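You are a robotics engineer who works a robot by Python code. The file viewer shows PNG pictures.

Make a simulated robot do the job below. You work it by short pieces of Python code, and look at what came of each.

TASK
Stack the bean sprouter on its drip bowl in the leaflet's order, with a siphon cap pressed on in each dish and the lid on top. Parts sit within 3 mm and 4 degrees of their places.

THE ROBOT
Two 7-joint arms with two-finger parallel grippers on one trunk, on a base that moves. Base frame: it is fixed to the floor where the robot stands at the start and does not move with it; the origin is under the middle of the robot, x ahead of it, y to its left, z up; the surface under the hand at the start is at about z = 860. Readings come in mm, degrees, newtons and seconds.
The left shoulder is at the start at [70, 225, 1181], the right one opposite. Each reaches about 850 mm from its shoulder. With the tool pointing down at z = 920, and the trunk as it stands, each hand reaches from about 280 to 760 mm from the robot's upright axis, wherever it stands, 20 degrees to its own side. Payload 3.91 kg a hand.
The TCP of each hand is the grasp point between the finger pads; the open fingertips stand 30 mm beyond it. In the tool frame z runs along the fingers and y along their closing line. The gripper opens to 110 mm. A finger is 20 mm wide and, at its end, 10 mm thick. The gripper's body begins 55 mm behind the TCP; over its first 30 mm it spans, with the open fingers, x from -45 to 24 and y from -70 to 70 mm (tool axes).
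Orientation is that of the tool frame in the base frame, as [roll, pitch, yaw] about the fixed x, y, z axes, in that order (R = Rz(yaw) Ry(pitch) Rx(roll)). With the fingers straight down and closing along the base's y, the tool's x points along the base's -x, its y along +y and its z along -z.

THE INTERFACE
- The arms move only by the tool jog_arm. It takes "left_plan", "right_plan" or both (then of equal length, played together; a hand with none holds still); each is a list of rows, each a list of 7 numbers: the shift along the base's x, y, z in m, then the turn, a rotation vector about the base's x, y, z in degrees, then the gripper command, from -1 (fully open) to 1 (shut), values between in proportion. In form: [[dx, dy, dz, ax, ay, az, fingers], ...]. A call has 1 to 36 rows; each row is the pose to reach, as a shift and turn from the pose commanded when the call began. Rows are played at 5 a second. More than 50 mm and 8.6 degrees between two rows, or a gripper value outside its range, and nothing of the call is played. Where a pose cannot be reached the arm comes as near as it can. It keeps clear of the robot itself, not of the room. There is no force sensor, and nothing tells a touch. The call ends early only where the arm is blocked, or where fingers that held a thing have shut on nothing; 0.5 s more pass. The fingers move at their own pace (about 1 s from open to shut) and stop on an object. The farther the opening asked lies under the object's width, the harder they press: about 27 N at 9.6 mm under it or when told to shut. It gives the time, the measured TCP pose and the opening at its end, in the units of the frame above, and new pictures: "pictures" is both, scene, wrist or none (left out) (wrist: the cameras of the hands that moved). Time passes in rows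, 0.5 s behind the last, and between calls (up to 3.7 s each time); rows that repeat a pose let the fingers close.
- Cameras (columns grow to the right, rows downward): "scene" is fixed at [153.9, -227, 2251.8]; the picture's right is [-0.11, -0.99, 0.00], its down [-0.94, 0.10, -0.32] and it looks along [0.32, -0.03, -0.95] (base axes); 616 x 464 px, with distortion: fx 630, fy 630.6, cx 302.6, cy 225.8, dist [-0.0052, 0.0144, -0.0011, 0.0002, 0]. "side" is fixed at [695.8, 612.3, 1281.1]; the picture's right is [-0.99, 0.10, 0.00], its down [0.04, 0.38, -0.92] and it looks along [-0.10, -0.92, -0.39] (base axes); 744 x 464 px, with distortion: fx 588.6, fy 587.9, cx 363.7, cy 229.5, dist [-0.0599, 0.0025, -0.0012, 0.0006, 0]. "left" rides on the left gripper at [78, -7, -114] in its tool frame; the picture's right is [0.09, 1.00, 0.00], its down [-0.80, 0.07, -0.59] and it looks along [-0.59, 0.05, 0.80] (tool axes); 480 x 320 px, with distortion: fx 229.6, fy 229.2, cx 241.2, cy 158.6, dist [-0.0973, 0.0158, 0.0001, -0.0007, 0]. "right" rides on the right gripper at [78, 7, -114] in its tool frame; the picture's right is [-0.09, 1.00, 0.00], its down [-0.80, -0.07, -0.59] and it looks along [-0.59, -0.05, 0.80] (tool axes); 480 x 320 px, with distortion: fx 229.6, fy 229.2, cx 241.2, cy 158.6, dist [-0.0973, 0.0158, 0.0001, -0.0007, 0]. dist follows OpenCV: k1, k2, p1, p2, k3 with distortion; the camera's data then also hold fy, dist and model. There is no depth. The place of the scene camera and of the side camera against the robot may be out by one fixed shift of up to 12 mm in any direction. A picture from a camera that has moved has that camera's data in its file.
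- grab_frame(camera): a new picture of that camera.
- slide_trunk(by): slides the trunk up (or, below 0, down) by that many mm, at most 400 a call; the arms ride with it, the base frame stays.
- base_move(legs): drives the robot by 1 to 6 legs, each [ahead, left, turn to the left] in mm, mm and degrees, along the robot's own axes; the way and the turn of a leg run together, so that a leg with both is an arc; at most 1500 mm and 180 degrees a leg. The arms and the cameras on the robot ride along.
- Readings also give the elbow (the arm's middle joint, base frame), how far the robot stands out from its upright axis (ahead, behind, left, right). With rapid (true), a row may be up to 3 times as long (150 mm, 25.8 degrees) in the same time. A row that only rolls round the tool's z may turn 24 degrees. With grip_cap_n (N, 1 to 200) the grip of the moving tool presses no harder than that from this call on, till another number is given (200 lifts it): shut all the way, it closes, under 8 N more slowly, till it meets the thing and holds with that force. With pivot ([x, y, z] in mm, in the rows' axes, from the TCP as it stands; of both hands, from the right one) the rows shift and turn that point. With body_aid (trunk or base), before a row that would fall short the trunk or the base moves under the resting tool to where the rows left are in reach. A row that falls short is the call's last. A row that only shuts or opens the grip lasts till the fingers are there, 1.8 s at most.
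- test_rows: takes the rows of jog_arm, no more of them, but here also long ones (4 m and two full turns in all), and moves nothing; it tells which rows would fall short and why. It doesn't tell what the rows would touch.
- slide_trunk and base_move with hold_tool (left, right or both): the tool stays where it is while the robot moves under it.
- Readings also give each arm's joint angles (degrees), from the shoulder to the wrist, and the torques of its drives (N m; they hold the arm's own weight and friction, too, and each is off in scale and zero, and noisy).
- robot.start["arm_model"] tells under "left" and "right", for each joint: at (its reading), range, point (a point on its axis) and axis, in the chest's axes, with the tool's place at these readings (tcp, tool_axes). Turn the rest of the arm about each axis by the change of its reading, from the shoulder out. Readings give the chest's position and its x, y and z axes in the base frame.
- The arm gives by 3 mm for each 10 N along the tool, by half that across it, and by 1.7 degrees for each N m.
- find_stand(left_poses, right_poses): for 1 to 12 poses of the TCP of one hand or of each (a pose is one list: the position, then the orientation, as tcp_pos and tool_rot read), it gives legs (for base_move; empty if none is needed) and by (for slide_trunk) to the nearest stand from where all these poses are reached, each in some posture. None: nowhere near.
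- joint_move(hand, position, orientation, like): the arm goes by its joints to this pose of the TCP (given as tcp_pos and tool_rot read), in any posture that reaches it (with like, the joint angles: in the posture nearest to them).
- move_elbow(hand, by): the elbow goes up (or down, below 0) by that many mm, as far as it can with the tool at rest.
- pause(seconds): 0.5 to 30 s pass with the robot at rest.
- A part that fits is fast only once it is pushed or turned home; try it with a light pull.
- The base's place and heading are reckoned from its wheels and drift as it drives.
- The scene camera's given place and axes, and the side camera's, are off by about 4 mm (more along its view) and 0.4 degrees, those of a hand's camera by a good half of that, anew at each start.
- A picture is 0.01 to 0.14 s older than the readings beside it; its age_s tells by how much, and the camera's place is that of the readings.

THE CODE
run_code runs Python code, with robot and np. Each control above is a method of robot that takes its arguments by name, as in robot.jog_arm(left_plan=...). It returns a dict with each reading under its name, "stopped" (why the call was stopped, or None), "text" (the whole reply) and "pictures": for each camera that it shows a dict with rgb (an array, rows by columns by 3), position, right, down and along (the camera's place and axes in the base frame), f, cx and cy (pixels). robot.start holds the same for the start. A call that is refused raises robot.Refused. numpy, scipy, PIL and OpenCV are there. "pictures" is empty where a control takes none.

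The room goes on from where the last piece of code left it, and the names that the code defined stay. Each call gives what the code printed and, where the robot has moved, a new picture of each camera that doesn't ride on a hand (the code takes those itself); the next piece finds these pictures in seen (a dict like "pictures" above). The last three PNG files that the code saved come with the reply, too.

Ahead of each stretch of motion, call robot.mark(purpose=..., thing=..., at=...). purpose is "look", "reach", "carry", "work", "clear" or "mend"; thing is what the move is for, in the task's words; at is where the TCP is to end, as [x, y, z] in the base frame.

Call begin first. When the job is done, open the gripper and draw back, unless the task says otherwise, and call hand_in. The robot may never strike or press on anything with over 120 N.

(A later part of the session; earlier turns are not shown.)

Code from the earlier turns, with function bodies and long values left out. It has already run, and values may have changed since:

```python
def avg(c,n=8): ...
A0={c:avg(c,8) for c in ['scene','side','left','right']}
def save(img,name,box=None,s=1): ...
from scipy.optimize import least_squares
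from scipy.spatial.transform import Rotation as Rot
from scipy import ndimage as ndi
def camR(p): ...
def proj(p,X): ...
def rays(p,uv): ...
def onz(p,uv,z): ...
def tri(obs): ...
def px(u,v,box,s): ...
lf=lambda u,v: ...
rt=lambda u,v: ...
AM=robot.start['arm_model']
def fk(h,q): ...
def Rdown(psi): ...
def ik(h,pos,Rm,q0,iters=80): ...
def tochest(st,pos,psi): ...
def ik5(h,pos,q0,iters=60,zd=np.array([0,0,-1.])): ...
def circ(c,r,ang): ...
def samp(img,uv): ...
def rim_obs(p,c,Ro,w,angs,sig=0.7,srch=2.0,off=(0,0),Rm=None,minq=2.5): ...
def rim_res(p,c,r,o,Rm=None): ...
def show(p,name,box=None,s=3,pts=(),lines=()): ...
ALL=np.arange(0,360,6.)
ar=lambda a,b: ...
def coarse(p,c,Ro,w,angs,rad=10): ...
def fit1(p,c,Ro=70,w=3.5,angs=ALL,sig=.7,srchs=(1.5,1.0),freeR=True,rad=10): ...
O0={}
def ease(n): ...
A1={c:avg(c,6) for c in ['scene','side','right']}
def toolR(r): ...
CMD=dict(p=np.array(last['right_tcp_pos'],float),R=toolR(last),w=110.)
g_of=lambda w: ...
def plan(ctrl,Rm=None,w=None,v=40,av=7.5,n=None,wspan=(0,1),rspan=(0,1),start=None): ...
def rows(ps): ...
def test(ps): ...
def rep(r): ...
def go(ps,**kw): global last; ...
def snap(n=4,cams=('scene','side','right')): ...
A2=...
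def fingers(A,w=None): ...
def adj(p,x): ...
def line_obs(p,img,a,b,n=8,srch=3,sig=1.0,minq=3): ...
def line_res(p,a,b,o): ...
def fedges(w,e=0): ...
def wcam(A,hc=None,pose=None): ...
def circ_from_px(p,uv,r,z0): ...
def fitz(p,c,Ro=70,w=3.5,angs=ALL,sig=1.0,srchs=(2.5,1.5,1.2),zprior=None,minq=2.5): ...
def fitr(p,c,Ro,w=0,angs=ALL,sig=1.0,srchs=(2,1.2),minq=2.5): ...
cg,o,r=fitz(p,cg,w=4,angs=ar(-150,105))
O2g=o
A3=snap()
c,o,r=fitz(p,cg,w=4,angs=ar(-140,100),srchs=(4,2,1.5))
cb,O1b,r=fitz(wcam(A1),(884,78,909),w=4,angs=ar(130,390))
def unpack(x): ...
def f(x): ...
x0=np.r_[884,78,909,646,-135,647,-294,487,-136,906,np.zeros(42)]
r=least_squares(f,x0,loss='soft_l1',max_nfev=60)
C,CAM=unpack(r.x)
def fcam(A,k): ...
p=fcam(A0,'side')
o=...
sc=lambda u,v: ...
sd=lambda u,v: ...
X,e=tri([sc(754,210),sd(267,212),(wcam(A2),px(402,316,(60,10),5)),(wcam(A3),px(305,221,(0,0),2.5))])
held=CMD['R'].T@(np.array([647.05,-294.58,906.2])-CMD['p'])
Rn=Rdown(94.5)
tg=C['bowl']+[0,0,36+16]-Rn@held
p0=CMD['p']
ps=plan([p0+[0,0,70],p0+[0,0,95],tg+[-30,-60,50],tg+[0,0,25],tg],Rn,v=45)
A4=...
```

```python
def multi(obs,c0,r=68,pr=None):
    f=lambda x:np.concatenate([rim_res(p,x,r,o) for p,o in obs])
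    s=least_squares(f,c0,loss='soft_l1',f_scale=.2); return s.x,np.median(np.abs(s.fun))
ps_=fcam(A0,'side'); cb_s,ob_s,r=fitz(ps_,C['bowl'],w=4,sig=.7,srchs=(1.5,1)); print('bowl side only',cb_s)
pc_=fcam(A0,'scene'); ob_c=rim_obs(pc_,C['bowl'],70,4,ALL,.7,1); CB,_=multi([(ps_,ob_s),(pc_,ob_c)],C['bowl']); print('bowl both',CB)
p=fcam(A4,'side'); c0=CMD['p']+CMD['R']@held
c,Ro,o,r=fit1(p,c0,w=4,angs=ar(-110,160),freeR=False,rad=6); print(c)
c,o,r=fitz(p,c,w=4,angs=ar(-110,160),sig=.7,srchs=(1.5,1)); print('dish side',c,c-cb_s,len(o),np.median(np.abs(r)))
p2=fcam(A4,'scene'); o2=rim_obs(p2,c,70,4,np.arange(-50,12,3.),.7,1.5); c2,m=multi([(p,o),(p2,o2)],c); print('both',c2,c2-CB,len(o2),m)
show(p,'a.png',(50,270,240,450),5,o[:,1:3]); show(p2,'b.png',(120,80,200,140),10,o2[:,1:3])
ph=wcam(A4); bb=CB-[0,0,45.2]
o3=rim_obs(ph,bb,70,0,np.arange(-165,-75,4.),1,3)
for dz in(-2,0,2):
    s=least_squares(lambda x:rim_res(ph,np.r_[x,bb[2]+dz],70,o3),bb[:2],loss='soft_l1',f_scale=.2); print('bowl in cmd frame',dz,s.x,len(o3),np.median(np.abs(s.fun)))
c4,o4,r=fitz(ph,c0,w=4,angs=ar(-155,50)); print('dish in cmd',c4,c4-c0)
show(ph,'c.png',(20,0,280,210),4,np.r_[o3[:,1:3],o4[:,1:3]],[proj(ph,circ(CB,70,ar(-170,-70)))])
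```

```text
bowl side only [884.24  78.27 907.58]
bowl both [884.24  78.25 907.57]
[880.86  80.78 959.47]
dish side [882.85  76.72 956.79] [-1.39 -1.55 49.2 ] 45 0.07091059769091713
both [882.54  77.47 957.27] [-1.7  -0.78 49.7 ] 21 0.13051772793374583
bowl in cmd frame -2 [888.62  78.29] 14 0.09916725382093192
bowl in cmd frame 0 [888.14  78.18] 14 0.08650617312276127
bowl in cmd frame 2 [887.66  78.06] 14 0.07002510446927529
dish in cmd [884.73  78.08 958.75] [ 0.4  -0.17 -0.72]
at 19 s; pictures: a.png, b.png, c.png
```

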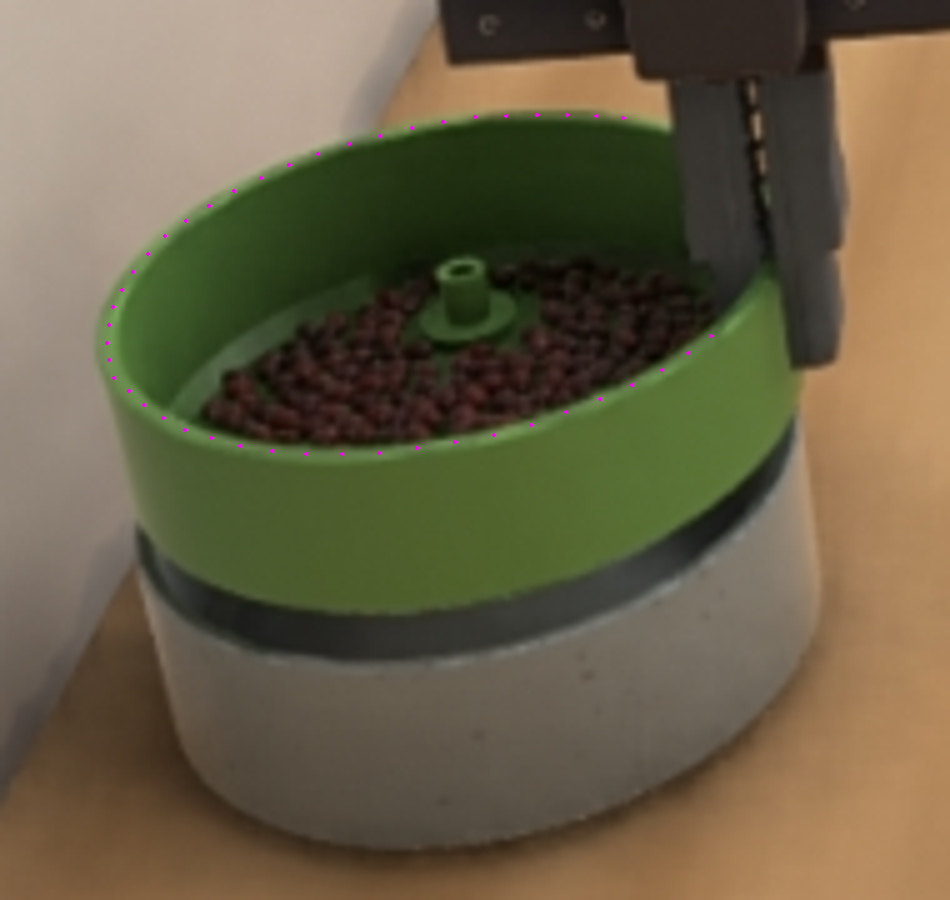

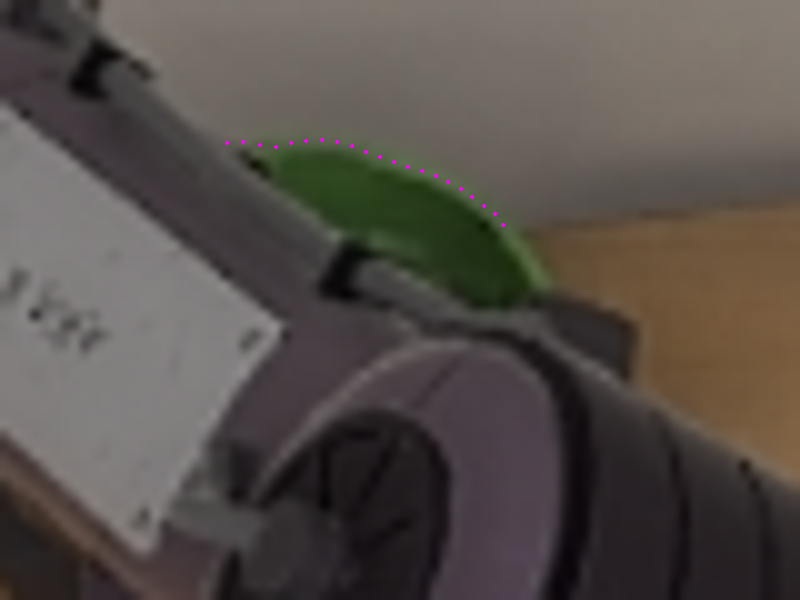

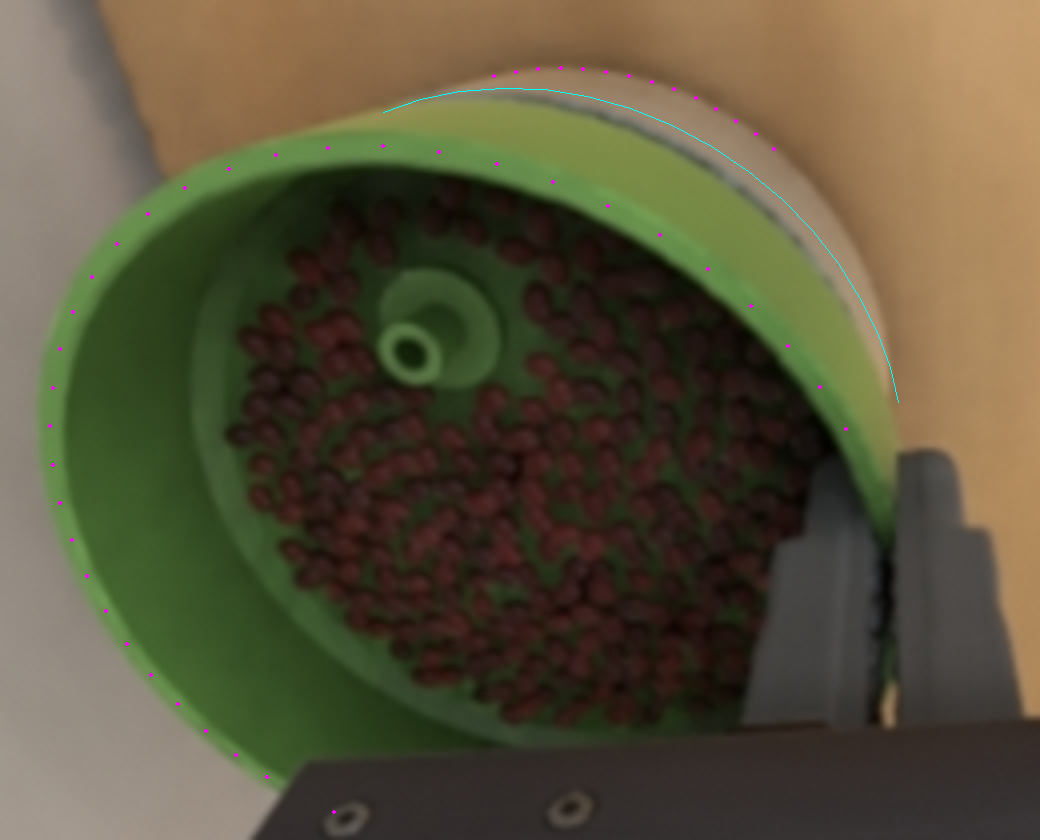

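```python
p0=CMD['p']; tg=p0+[2.1,0.8,-14]
robot.mark(purpose='carry',thing='green dish onto the drip bowl',at=list(map(float,tg)))
go(plan([p0+[2.1,.8,-2],p0+[2.1,.8,-5],tg],n=4)); A5=snap()
p=fcam(A5,'side'); c,o,r=fitz(p,CB+[0,0,36],w=4,angs=ar(-110,160),sig=.7,srchs=(3,1.5,1)); print('dish side',c-CB,len(o),np.median(np.abs(r)))
for A in(A0,A5):
    q=fcam(A,'side'); o3=rim_obs(q,bb,70,0,ar(45,170),.7,2); print(rim_res(q,bb,70,o3))
show(p,'a.png',(50,270,240,450),5,o[:,1:3]); show(A5['right'],'b.png',(20,0,280,210),4)
```

```text
stop None t 20.2 tcp [819.6, 73.3, 949.5] err [ 0.04 -1.02 -0.55] rot [179.8, 0.4, -85.7] w 2.3 
   q [-54.5, 120.9, 21.4, 88.1, -53.2, 18.6, 49.5] tau [12.73, 7.4, 7.5, -3.04, 0.05, -0.22, -0.01] chest [186.6, 258.7, 1290.6]
dish side [ 0.42 -0.35 36.67] 45 0.16498778126365984
[-0.31 -0.21 -0.01 -0.01 -0.11 -0.01 -0.01 -0.01  0.19 -0.11 -0.21 -0.01 -0.11 -0.01  0.09  0.09  0.19  0.19  0.39  0.29  0.19]
[-0.31 -0.21 -0.01 -0.01 -0.11 -0.11 -0.11 -0.31 -0.11 -0.31 -0.31 -0.21 -0.21 -0.11  0.09  0.09  0.19  0.09  0.19  0.19  0.09]
at 20 s; pictures: scene, side, a.png, b.png
```

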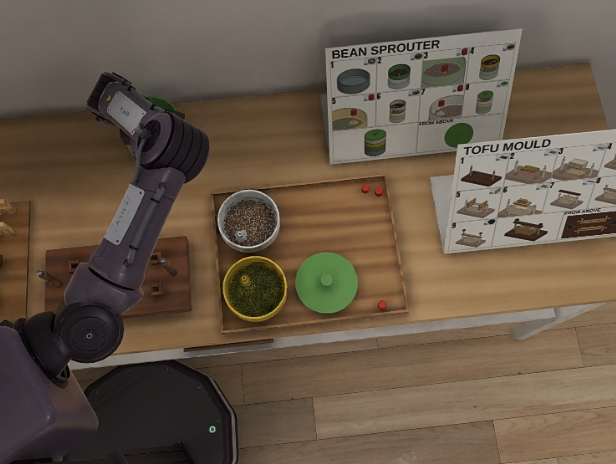

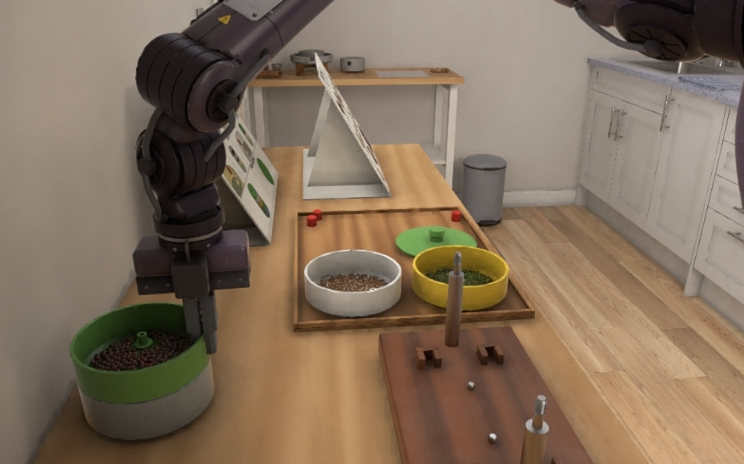

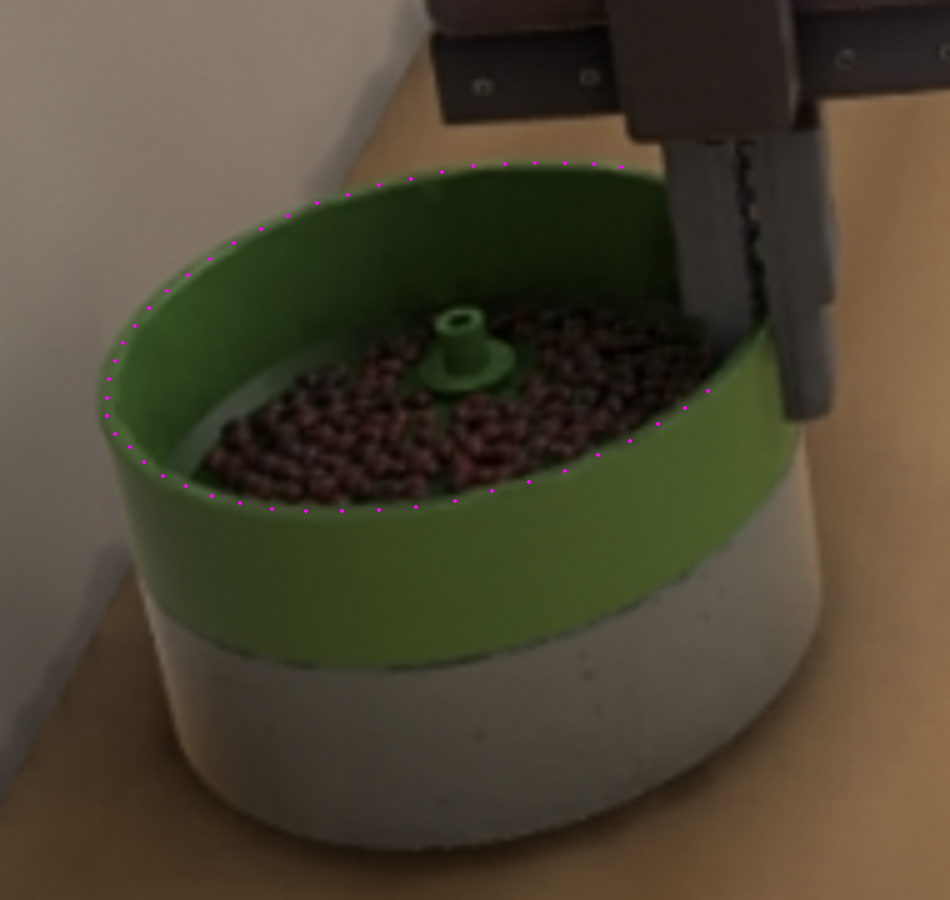

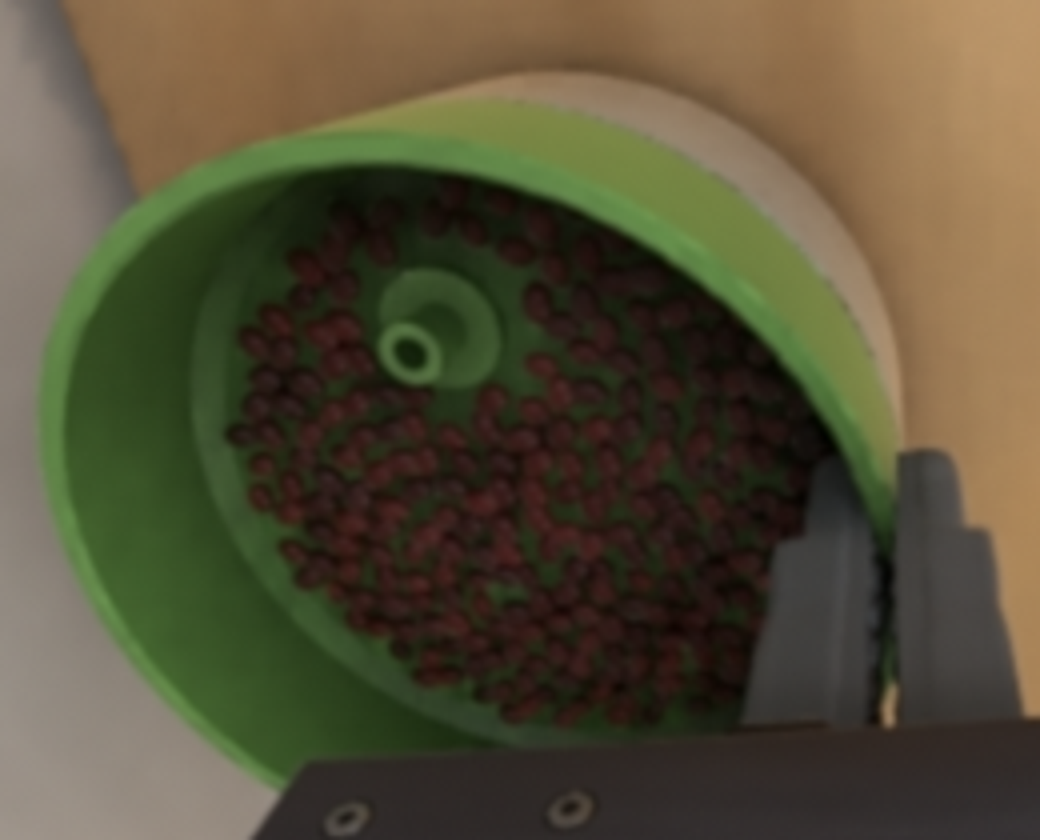

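```python
SEAT1=dict(CMD); p0=CMD['p']; tg=np.array([693.9,-442.3,930])
ps1=[dict(CMD,w=28)]
ps=plan([p0+[0,0,55],p0+[-5,-10,75],tg+[15,70,85],tg+[0,0,30],tg],90,30,v=48,start=ps1[-1])
if test(ps1+ps):
    robot.mark(purpose='clear',thing='green dish',at=list(map(float,p0))); go(ps1)
    A6=snap()
    robot.mark(purpose='reach',thing='siphon cap',at=list(map(float,tg-[0,0,29])))
    go(ps); A7=snap(6); show(A7['right'],'a.png',None,2.5); show(A7['side'],'b.png',(250,130,400,260),6)
```

```text
21 rows: right hand would fall short: row 20, 21 (row 20: joint 1 at its end (1 is at the shoulder); short by 10.0 mm and 0.0 degrees; another posture of the arm reaches the last pose; with body_aid the robot looks for a place from which the rows are in reach)
at 20 s; pictures: scene, side
```

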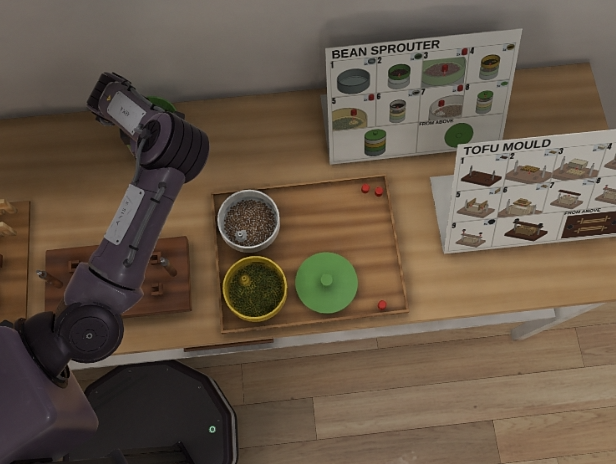

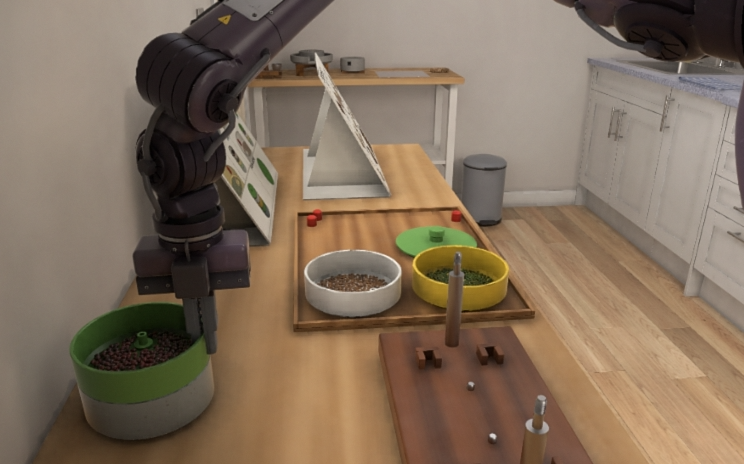

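```python
st=(183.2,255.2,29.4,110)
for dzt in (0,-30,-50):
  for P_ in [(693.9,-442.3,901),(704.4,-411.7,901),(895,43,950),(484,-207,912),(520,-180,990),(489,-298,912),(500,-280,985),(427,-415,901),(450,-390,970),(910,104,1050),(885,78,1080)]:
    q,e,m,_,ps_0=ik5('right',tochest((*st[:3],110+dzt),P_,0)[0],AM['right']['at'],80); print(dzt,P_,q.round(0),round(e,1),round(m))
for tg in (np.array([693.9,-442.3,901]),np.array([704.4,-411.7,901])):
  for mid in ([15,70,114],[-40,80,100],[-70,130,110]):
    ps=plan([p0+[0,0,55],p0+[-5,-10,75],tg+mid,tg+[0,0,50],tg],90,30,v=48,start=ps1[-1]); test(ps1+ps)
```

```text
0 (693.9, -442.3, 901) [  8.  70. -98.   2.  -3.  74.   0.] 7.9 0
0 (704.4, -411.7, 901) [  39.   80. -112.   18.  -35.   59.    0.] 0.0 16
0 (895, 43, 950) [-63. 137.   7.  67. -33.  39.   0.] 0.0 3
0 (484, -207, 912) [  23.  129. -105.  118.  -11.    8.    0.] 0.0 18
0 (520, -180, 990) [ 43. 143. -93. 125. -42.  12.   0.] 0.0 4
0 (489, -298, 912) [  38.  128. -114.  100.  -19.   20.    0.] 0.0 19
0 (500, -280, 985) [  36.  140. -102.  108.  -30.   23.    0.] 0.0 7
0 (427, -415, 901) [  80.  134. -124.   67.  -53.   21.    0.] 0.0 13
0 (450, -390, 970) [  54.  136. -115.   83.  -40.   30.    0.] 0.0 11
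0 (910, 104, 1050) [-56. 141.  17.  65. -52.  44.   0.] 0.0 6
0 (885, 78, 1080) [-47. 136.  15.  72. -58.  40.   0.] 0.0 11
-30 (693.9, -442.3, 901) [  31.   82. -115.   15.  -18.   67.    0.] 0.0 13
-30 (704.4, -411.7, 901) [  49.   81. -117.   16.  -48.   59.    0.] 0.0 14
-30 (895, 43, 950) [-59. 135.   9.  69. -39.  39.   0.] 0.0 7
-30 (484, -207, 912) [  21.  135. -103.  121.  -13.   11.    0.] 0.0 12
-30 (520, -180, 990) [ 52. 147. -89. 126. -54.  13.   0.] 0.0 0
-30 (489, -298, 912) [  36.  133. -110.  103.  -22.   22.    0.] 0.0 14
-30 (500, -280, 985) [ 39. 144. -99. 109. -38.  25.   0.] 0.0 3
-30 (427, -415, 901) [  70.  135. -122.   72.  -49.   26.    0.] 0.0 12
-30 (450, -390, 970) [  50.  138. -111.   85.  -41.   33.    0.] 0.0 9
-30 (910, 104, 1050) [-54. 142.  17.  64. -57.  45.   0.] 0.0 5
-30 (885, 78, 1080) [-44. 137.  14.  72. -62.  43.   0.] 0.0 10
-50 (693.9, -442.3, 901) [-66.  93. -23.  27.  -0.  65.   0.] 5.8 0
-50 (704.4, -411.7, 901) [-27.  98. -51.  38. -22.  57.   0.] 0.0 36
-50 (895, 43, 950) [-56. 135.   9.  69. -43.  40.   0.] 0.0 10
-50 (484, -207, 912) [  20.  139. -101.  123.  -13.   14.    0.] 0.0 8
-50 (520, -180, 990) [ 57. 147. -86. 126. -62.  14.   0.] 13.0 0
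-50 (489, -298, 912) [  35.  136. -108.  104.  -24.   23.    0.] 0.0 11
-50 (500, -280, 985) [ 43. 147. -95. 109. -46.  25.   0.] 1.1 0
-50 (427, -415, 901) [  65.  135. -120.   74.  -47.   29.    0.] 0.0 12
-50 (450, -390, 970) [  47.  140. -109.   86.  -43.   34.    0.] 0.0 7
-50 (910, 104, 1050) [-52. 142.  17.  63. -59.  47.   0.] 0.0 5
-50 (885, 78, 1080) [-42. 139.  13.  71. -64.  45.   0.] 0.0 8
22 rows: right hand would fall short: row 19, 20, 21, 22 (row 19: the arm is stretched; short by 4.0 mm and 0.0 degrees; the last pose is in reach with the trunk moved by -50.0 mm; with body_aid the robot looks for a place from which the rows are in reach)
22 rows: right hand would fall short: row 20, 21, 22 (row 20: joint 1 at its end (1 is at the shoulder); short by 18.0 mm and 0.0 degrees; the last pose is in reach with the trunk moved by -50.0 mm; with body_aid the robot looks for a place from which the rows are in reach)
22 rows: right hand would fall short: row 20, 21, 22 (row 20: the arm is stretched; short by 16.0 mm and 0.0 degrees; the last pose is in reach with the trunk moved by -50.0 mm; with body_aid the robot looks for a place from which the rows are in reach)
21 rows: right hand would fall short: row 20, 21 (row 20: joint 1 at its end (1 is at the shoulder); short by 6.0 mm and 0.0 degrees; another posture of the arm reaches the last pose; with body_aid the robot looks for a place from which the rows are in reach)
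21 rows: every row is in reach
21 rows: every row is in reach
at 20 s; pictures: scene, side
```

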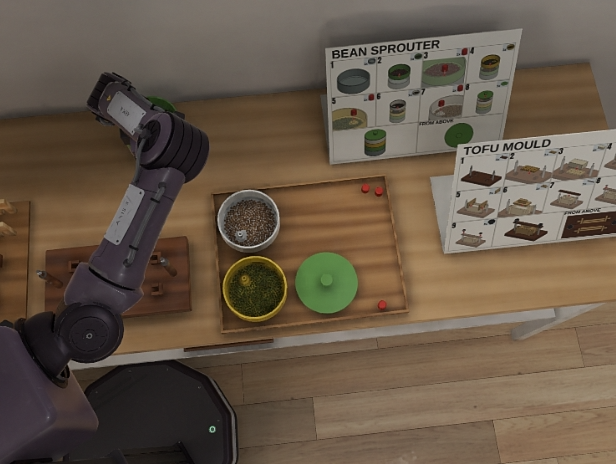

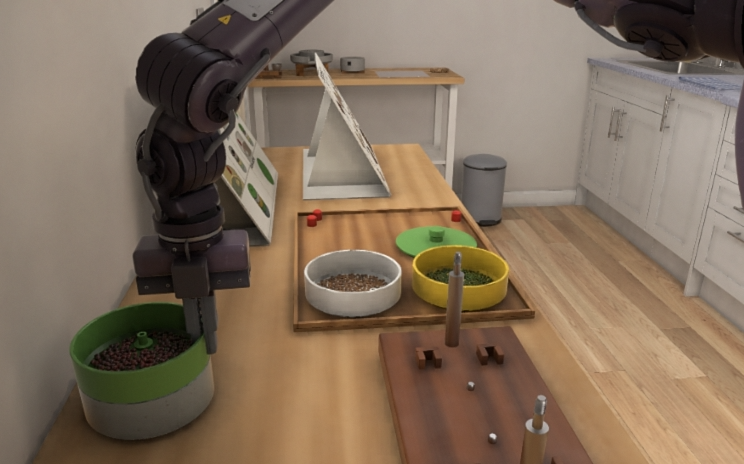

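```python
show(A4['side'],'a.png',(285,198,335,238),20)
show(A4['scene'],'b.png',(352,170,398,204),20)
show(A4['side'],'c.png',(430,198,480,238),20)
sc=lambda u,v:(CAM['scene'],px(u,v,(205,170),6))
sd=lambda u,v:(CAM['side'],px(u,v,(280,190),5))
print(tri([sc(38,140),sd(68,676)]),tri([sc(100,980),sd(1273,604)]),tri([sc(1222,852),sd(897,80)]),tri([sc(1085,30),sd(75,110)]))
```

```text
(array([726.92, -49.53, 869.82]), [array([ 0. , -0.2]), array([0.3, 0.1])]) (array([395.12, -58.36, 871.52]), [array([-0.,  0.]), array([-0.1, -0. ])]) (array([ 406.21, -472.52,  873.39]), [array([ 0.1, -0.3]), array([0.3, 0.1])]) (array([ 736.94, -464.74,  872.59]), [array([ 0. , -0.5]), array([0.6, 0.2])])
at 20 s; pictures: a.png, b.png, c.png
```

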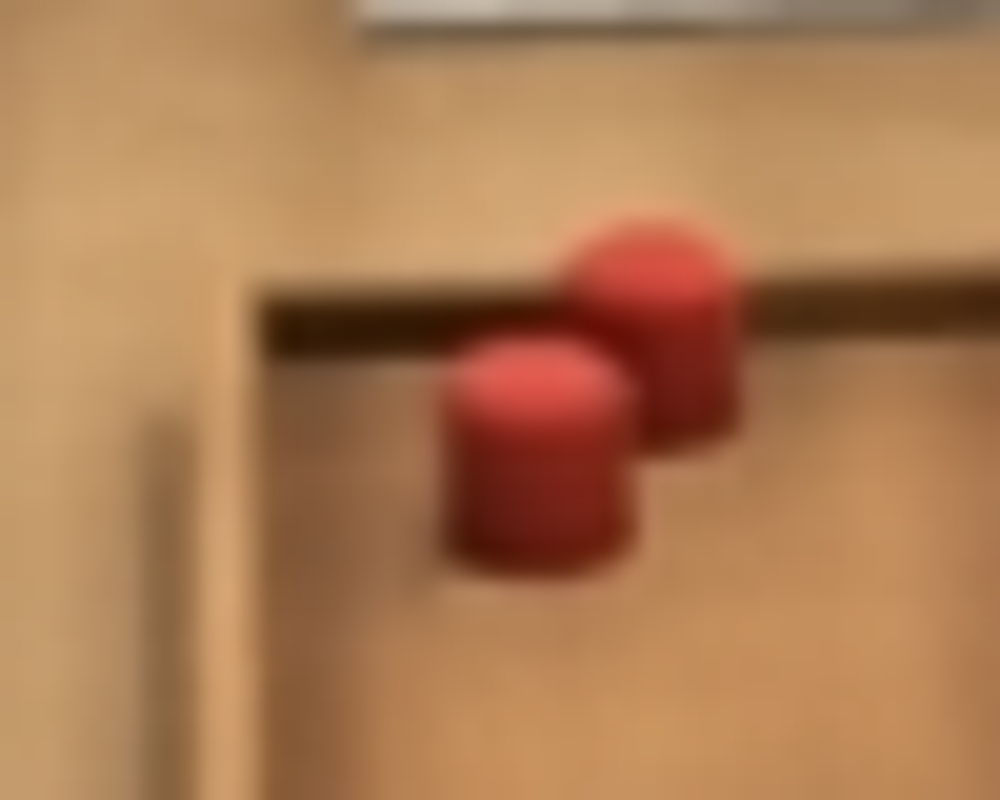

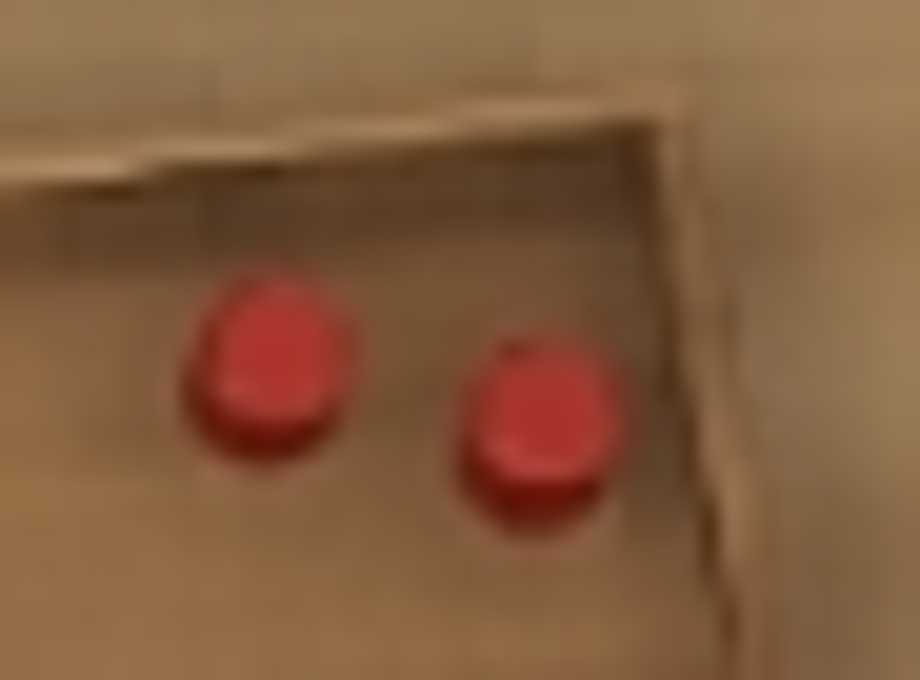

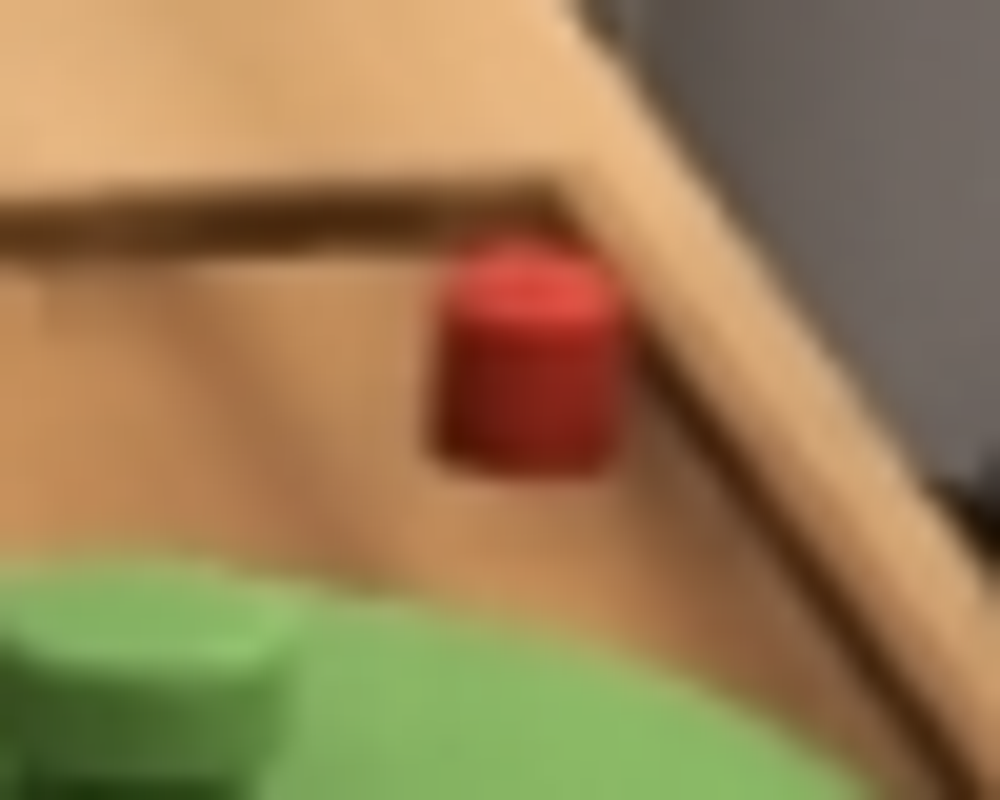

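```python
tg=np.array([704.0,-411.7,928])
ps=plan([p0+[0,0,55],p0+[-5,-10,75],tg+[-65,120,80],tg+[0,0,25],tg],90,27,v=48,start=ps1[-1])
if test(ps1+ps+[dict(ps[-1],p=tg+[2,-2,-28])]):
    robot.mark(purpose='clear',thing='green dish',at=list(map(float,p0))); go(ps1)
    A6=snap()
    robot.mark(purpose='reach',thing='siphon cap',at=list(map(float,tg-[0,0,27])))
    go(ps); A7=snap(6); show(A7['right'],'a.png',None,2.5); show(A7['side'],'b.png',(250,130,400,260),6)
```

```text
22 rows: every row is in reach
stop None t 21.2 tcp [819.4, 73.5, 949.3] err [-0.16 -0.82 -0.75] rot [179.8, 0.4, -85.7] w 28.1 
   q [-54.5, 120.9, 21.4, 88.1, -53.1, 18.7, 49.4] tau [12.24, 6.65, 7.03, -3.1, -0.08, -0.09, -0.01] chest [186.4, 258.8, 1290.6]
stop None t 26.2 tcp [703.1, -414.7, 928.1] err [-0.9 -3.   0.1] rot [179.9, 0.2, -90.0] w 28.1 
   q [-43.0, 95.4, -37.9, 35.5, -16.3, 57.3, 19.8] tau [2.25, 15.58, 0.99, -7.47, -0.1, -0.19, -0.07] chest [186.9, 255.4, 1289.5]
at 26 s; pictures: scene, side, a.png, b.png
```

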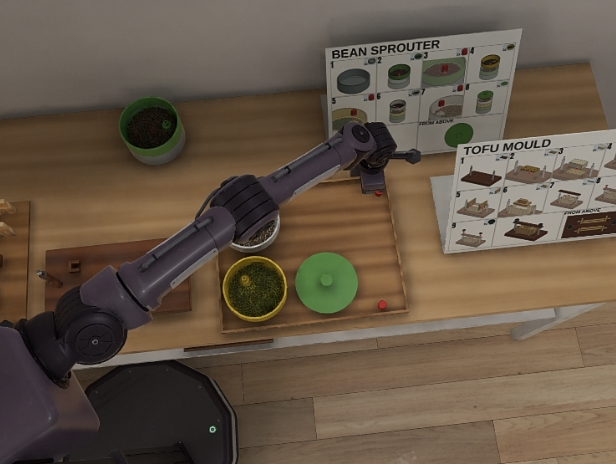

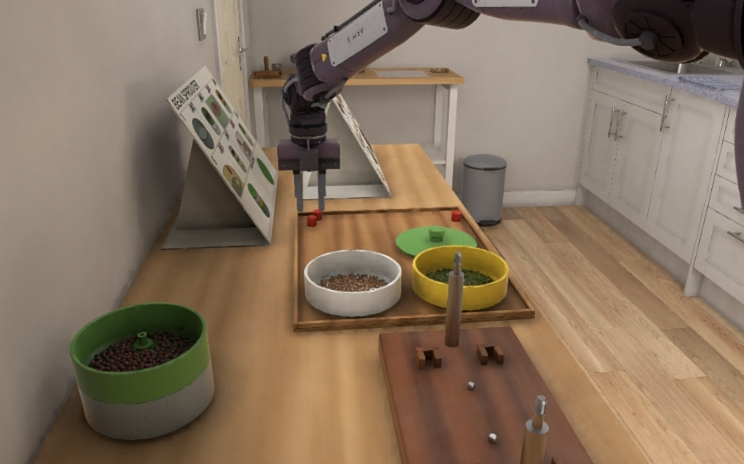

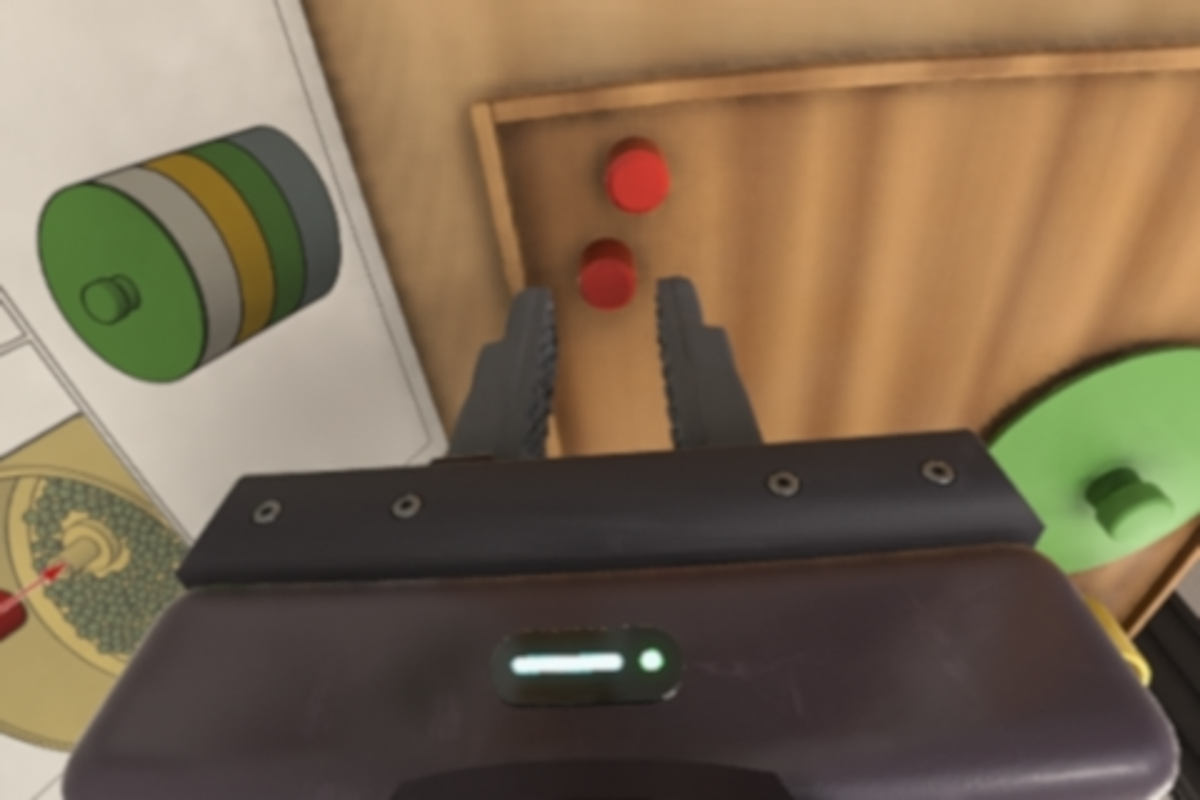

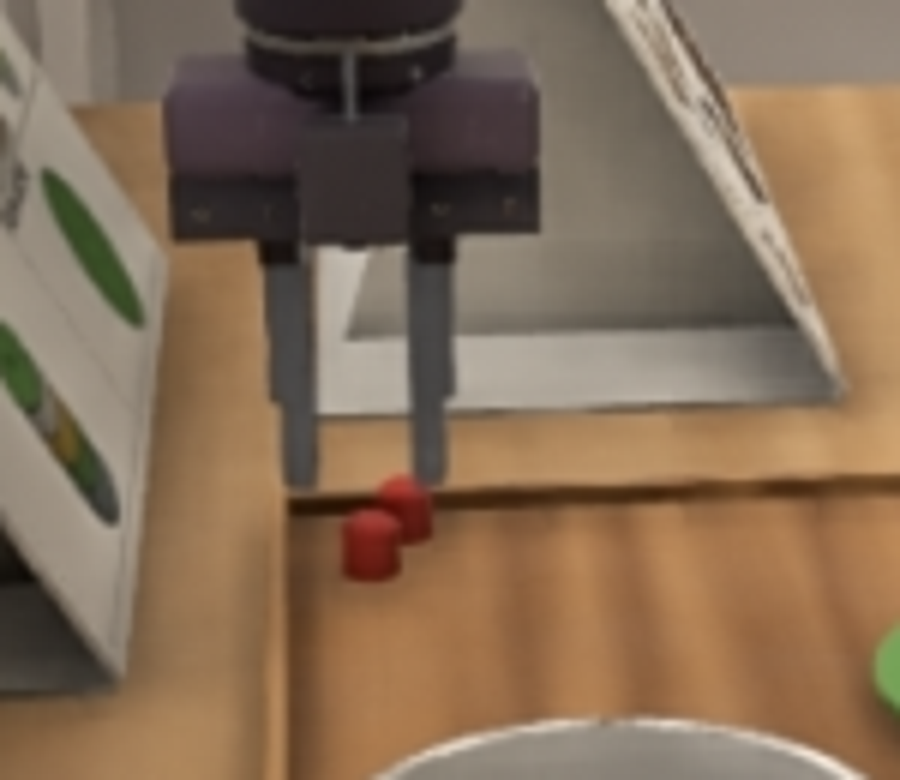

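```python
def cap_edges(p,top,rc,hc,dirs,srch=3,chroma=True):
    """edge points of the cap's outline in picture directions dirs (deg, 0=right, 90=down)"""
    img=np.asarray(p['rgb'],float); out=[]
    P=np.r_[proj(p,circ(top,rc,np.arange(0,360,2.))),proj(p,circ(top-np.array([0,0,hc]),rc,np.arange(0,360,2.)))]
    for d in dirs:
        n=np.array([np.cos(np.radians(d)),np.sin(np.radians(d))]); m=P[(P@n).argmax()]
        s=np.arange(-srch-1,srch+1.01,.1); t=np.array([-n[1],n[0]])
        pr=samp(img,m+np.array([-.7,0,.7])[:,None,None]*t+s[None,:,None]*n).mean(0)
        g=ndi.gaussian_filter1d(pr[:,1]-(pr[:,0] if chroma else 0),4,order=1,mode='nearest'); k=g[10:-10].argmax()+10
        out.append((*(m+s[k]*n),*n))
    return np.array(out)
def cap_res(p,top,rc,hc,o):
    P=np.r_[proj(p,circ(top,rc,np.arange(0,360,2.))),proj(p,circ(top-np.array([0,0,hc]),rc,np.arange(0,360,2.)))]
    return (o[:,:2]*o[:,2:]).sum(1)-(P@o[:,2:].T).max(0)
def capfit(p,top,rc=9,hc=16,dirs=np.arange(0,360,12),chroma=False):
    top=np.array(top,float)
    for sr in(6,3,2):
        o=cap_edges(p,top,rc,hc,dirs,sr,chroma)
        s=least_squares(lambda x:cap_res(p,np.r_[x[:2],top[2]],x[2],x[3],o),np.r_[top[:2],rc,hc],loss='soft_l1',f_scale=.2); top[:2]=s.x[:2]; rc,hc=s.x[2:]
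    return top,rc,hc,o,np.median(np.abs(s.fun))
p=wcam(A7); pts=[]
for z in(880,882):
  for c in[(704,-410,z),(694,-440,z)]:
    top,rc,hc,o,m=capfit(p,c); print(top,rc,hc,m); pts+=list(o[:,:2])
show(p,'a.png',(200,40,290,135),10,pts)
print(onz(CAM['scene'],[px(275,352,(352,170),20),px(544,414,(352,170),20)],882))
def both(A,c0,an=ALL):
    p=fcam(A,'side'); p2=fcam(A,'scene'); c=np.array(c0,float)
    for sr in(2.5,1.2):
        o=rim_obs(p,c,70,4,an,.7,sr); o2=rim_obs(p2,c,70,4,an,.7,min(sr,1.5)); c,m=multi([(p,o),(p2,o2)],c)
    s=least_squares(lambda x:np.r_[rim_res(p,x[:3],68,o,Rot.from_rotvec(np.radians([*x[3:],0])).as_matrix()),rim_res(p2,x[:3],68,o2,Rot.from_rotvec(np.radians([*x[3:],0])).as_matrix())],np.r_[c,0,0],loss='soft_l1',f_scale=.2)
    print('rim-bowl',c-CB,len(o),len(o2),round(m,2),'tilt',s.x[3:]); return c
both(A0,CB); CG=both(A7,CB+[0,0,36])
ph=wcam(A6); c6,o,r=fitz(ph,CB+[2,1,37],w=4,angs=ar(-155,35)); print('green in cmd',c6)
```

```text
[ 703.39 -411.63  880.  ] 8.711966274530957 17.163670239759703 0.10190818996877837
[ 692.28 -442.21  880.  ] 8.84037941836408 18.66709931127416 0.10068406137931163
[ 703.31 -412.56  882.  ] 8.603278791402694 16.99358922713782 0.11176293879174182
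[ 692.34 -442.78  882.  ] 8.74611536228945 18.418177700357347 0.10778853247226294
[[ 704.35 -411.74  882.  ]
 [ 693.83 -442.14  882.  ]]
rim-bowl [-0.01  0.01  0.01] 60 60 0.1 tilt [-0.02 -0.27]
rim-bowl [-0.16  0.52 36.57] 60 60 0.1 tilt [-0.1   0.03]
green in cmd [886.65  78.91 945.02]
at 26 s; pictures: a.png
```

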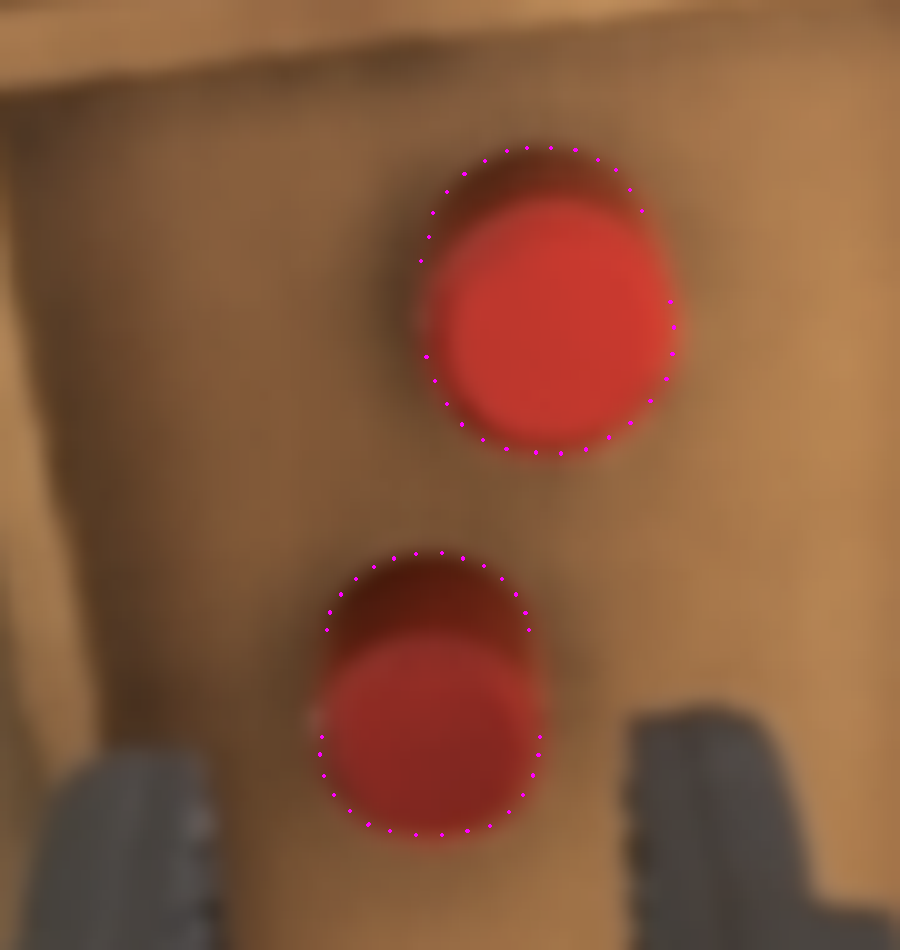

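```python
tg=np.array([703.3,-412.2,900.7])
ps=plan([tg],n=3); ps+=[dict(ps[-1],w=0)]
if test(ps):
    robot.mark(purpose='reach',thing='siphon cap',at=list(map(float,tg)))
    go(ps); A8=snap(6); p=wcam(A8)
    top=np.array([703.3,-412.2,881.5])
    show(p,'a.png',(190,50,300,160),9,[],[proj(p,circ(top,8.7,np.arange(0,361,6))),proj(p,circ(top-[0,0,17],8.7,np.arange(180,361,6)))]); show(A8['side'],'b.png',(280,170,350,240),12)
    for z in (880,882): print(capfit(p,(692.3,-442.5,z))[:3])
```

```text
4 rows: right hand would fall short: row 2, 3, 4 (row 2: joint 1 at its end (1 is at the shoulder); short by 5.0 mm and 0.0 degrees; another posture of the arm reaches the last pose; with body_aid the robot looks for a place from which the rows are in reach)
at 26 s; pictures: scene, side
```

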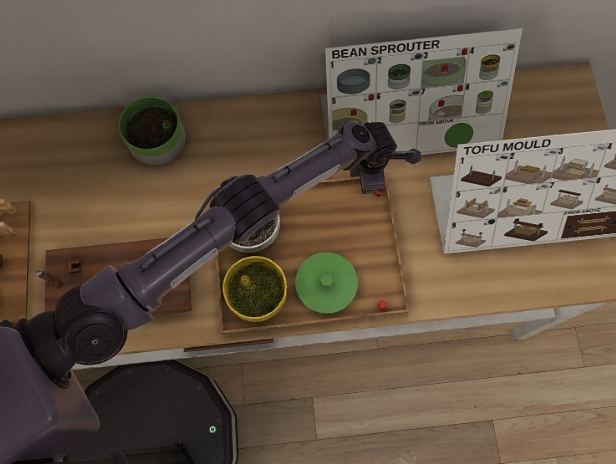

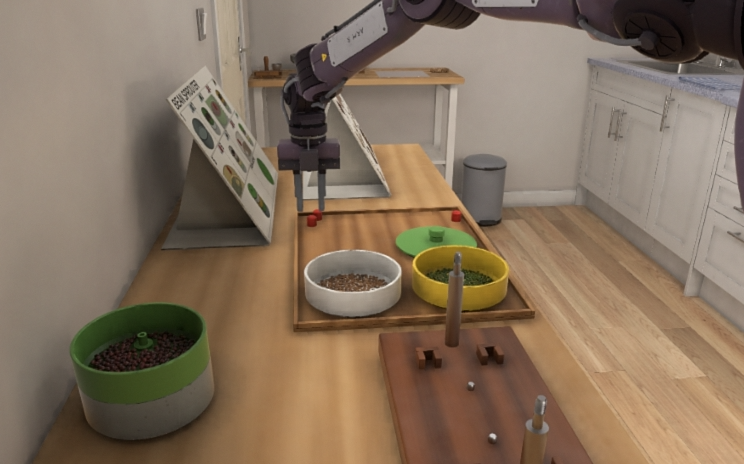

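```python
robot.mark(purpose='reach',thing='siphon cap',at=list(map(float,tg)))
last=robot.slide_trunk(by=-27); CMD['p']=CMD['p']+[0,0,-27]; rep(last)
A8=snap(6); p=wcam(A8); pts=[]
for z in(880,882):
  for c in[(703.3,-412,z),(692.3,-442.5,z)]:
    top,rc,hc,o,m=capfit(p,c); print(top,rc,hc,m); pts+=list(o[:,:2])
show(p,'a.png',(190,50,300,160),9,pts); show(A8['side'],'b.png',(280,170,350,240),12)
```

```text
stop None t 27.2 tcp [704.0, -414.3, 900.5] err [ 0.  -2.6 -0.5] rot [-180.0, 0.2, -90.0] w 28.1 
   q [-44.3, 95.3, -36.5, 35.3, -16.5, 57.4, 19.6] tau [1.41, 15.27, 1.59, -7.29, 0.03, -0.23, 0.03] chest [186.1, 256.1, 1261.9]
[ 703.2  -411.13  880.  ] 8.871224664766785 16.426451206424986 0.105423107165862
[ 692.09 -441.84  880.  ] 9.032699678953634 17.263105026965597 0.13744851441464334
[ 703.13 -412.27  882.  ] 8.75173872515757 16.145590240141228 0.1142908149102535
[ 692.15 -442.5   882.  ] 8.884355700237338 17.182139710970333 0.13450730034548286
at 27 s; pictures: scene, side, a.png, b.png
```

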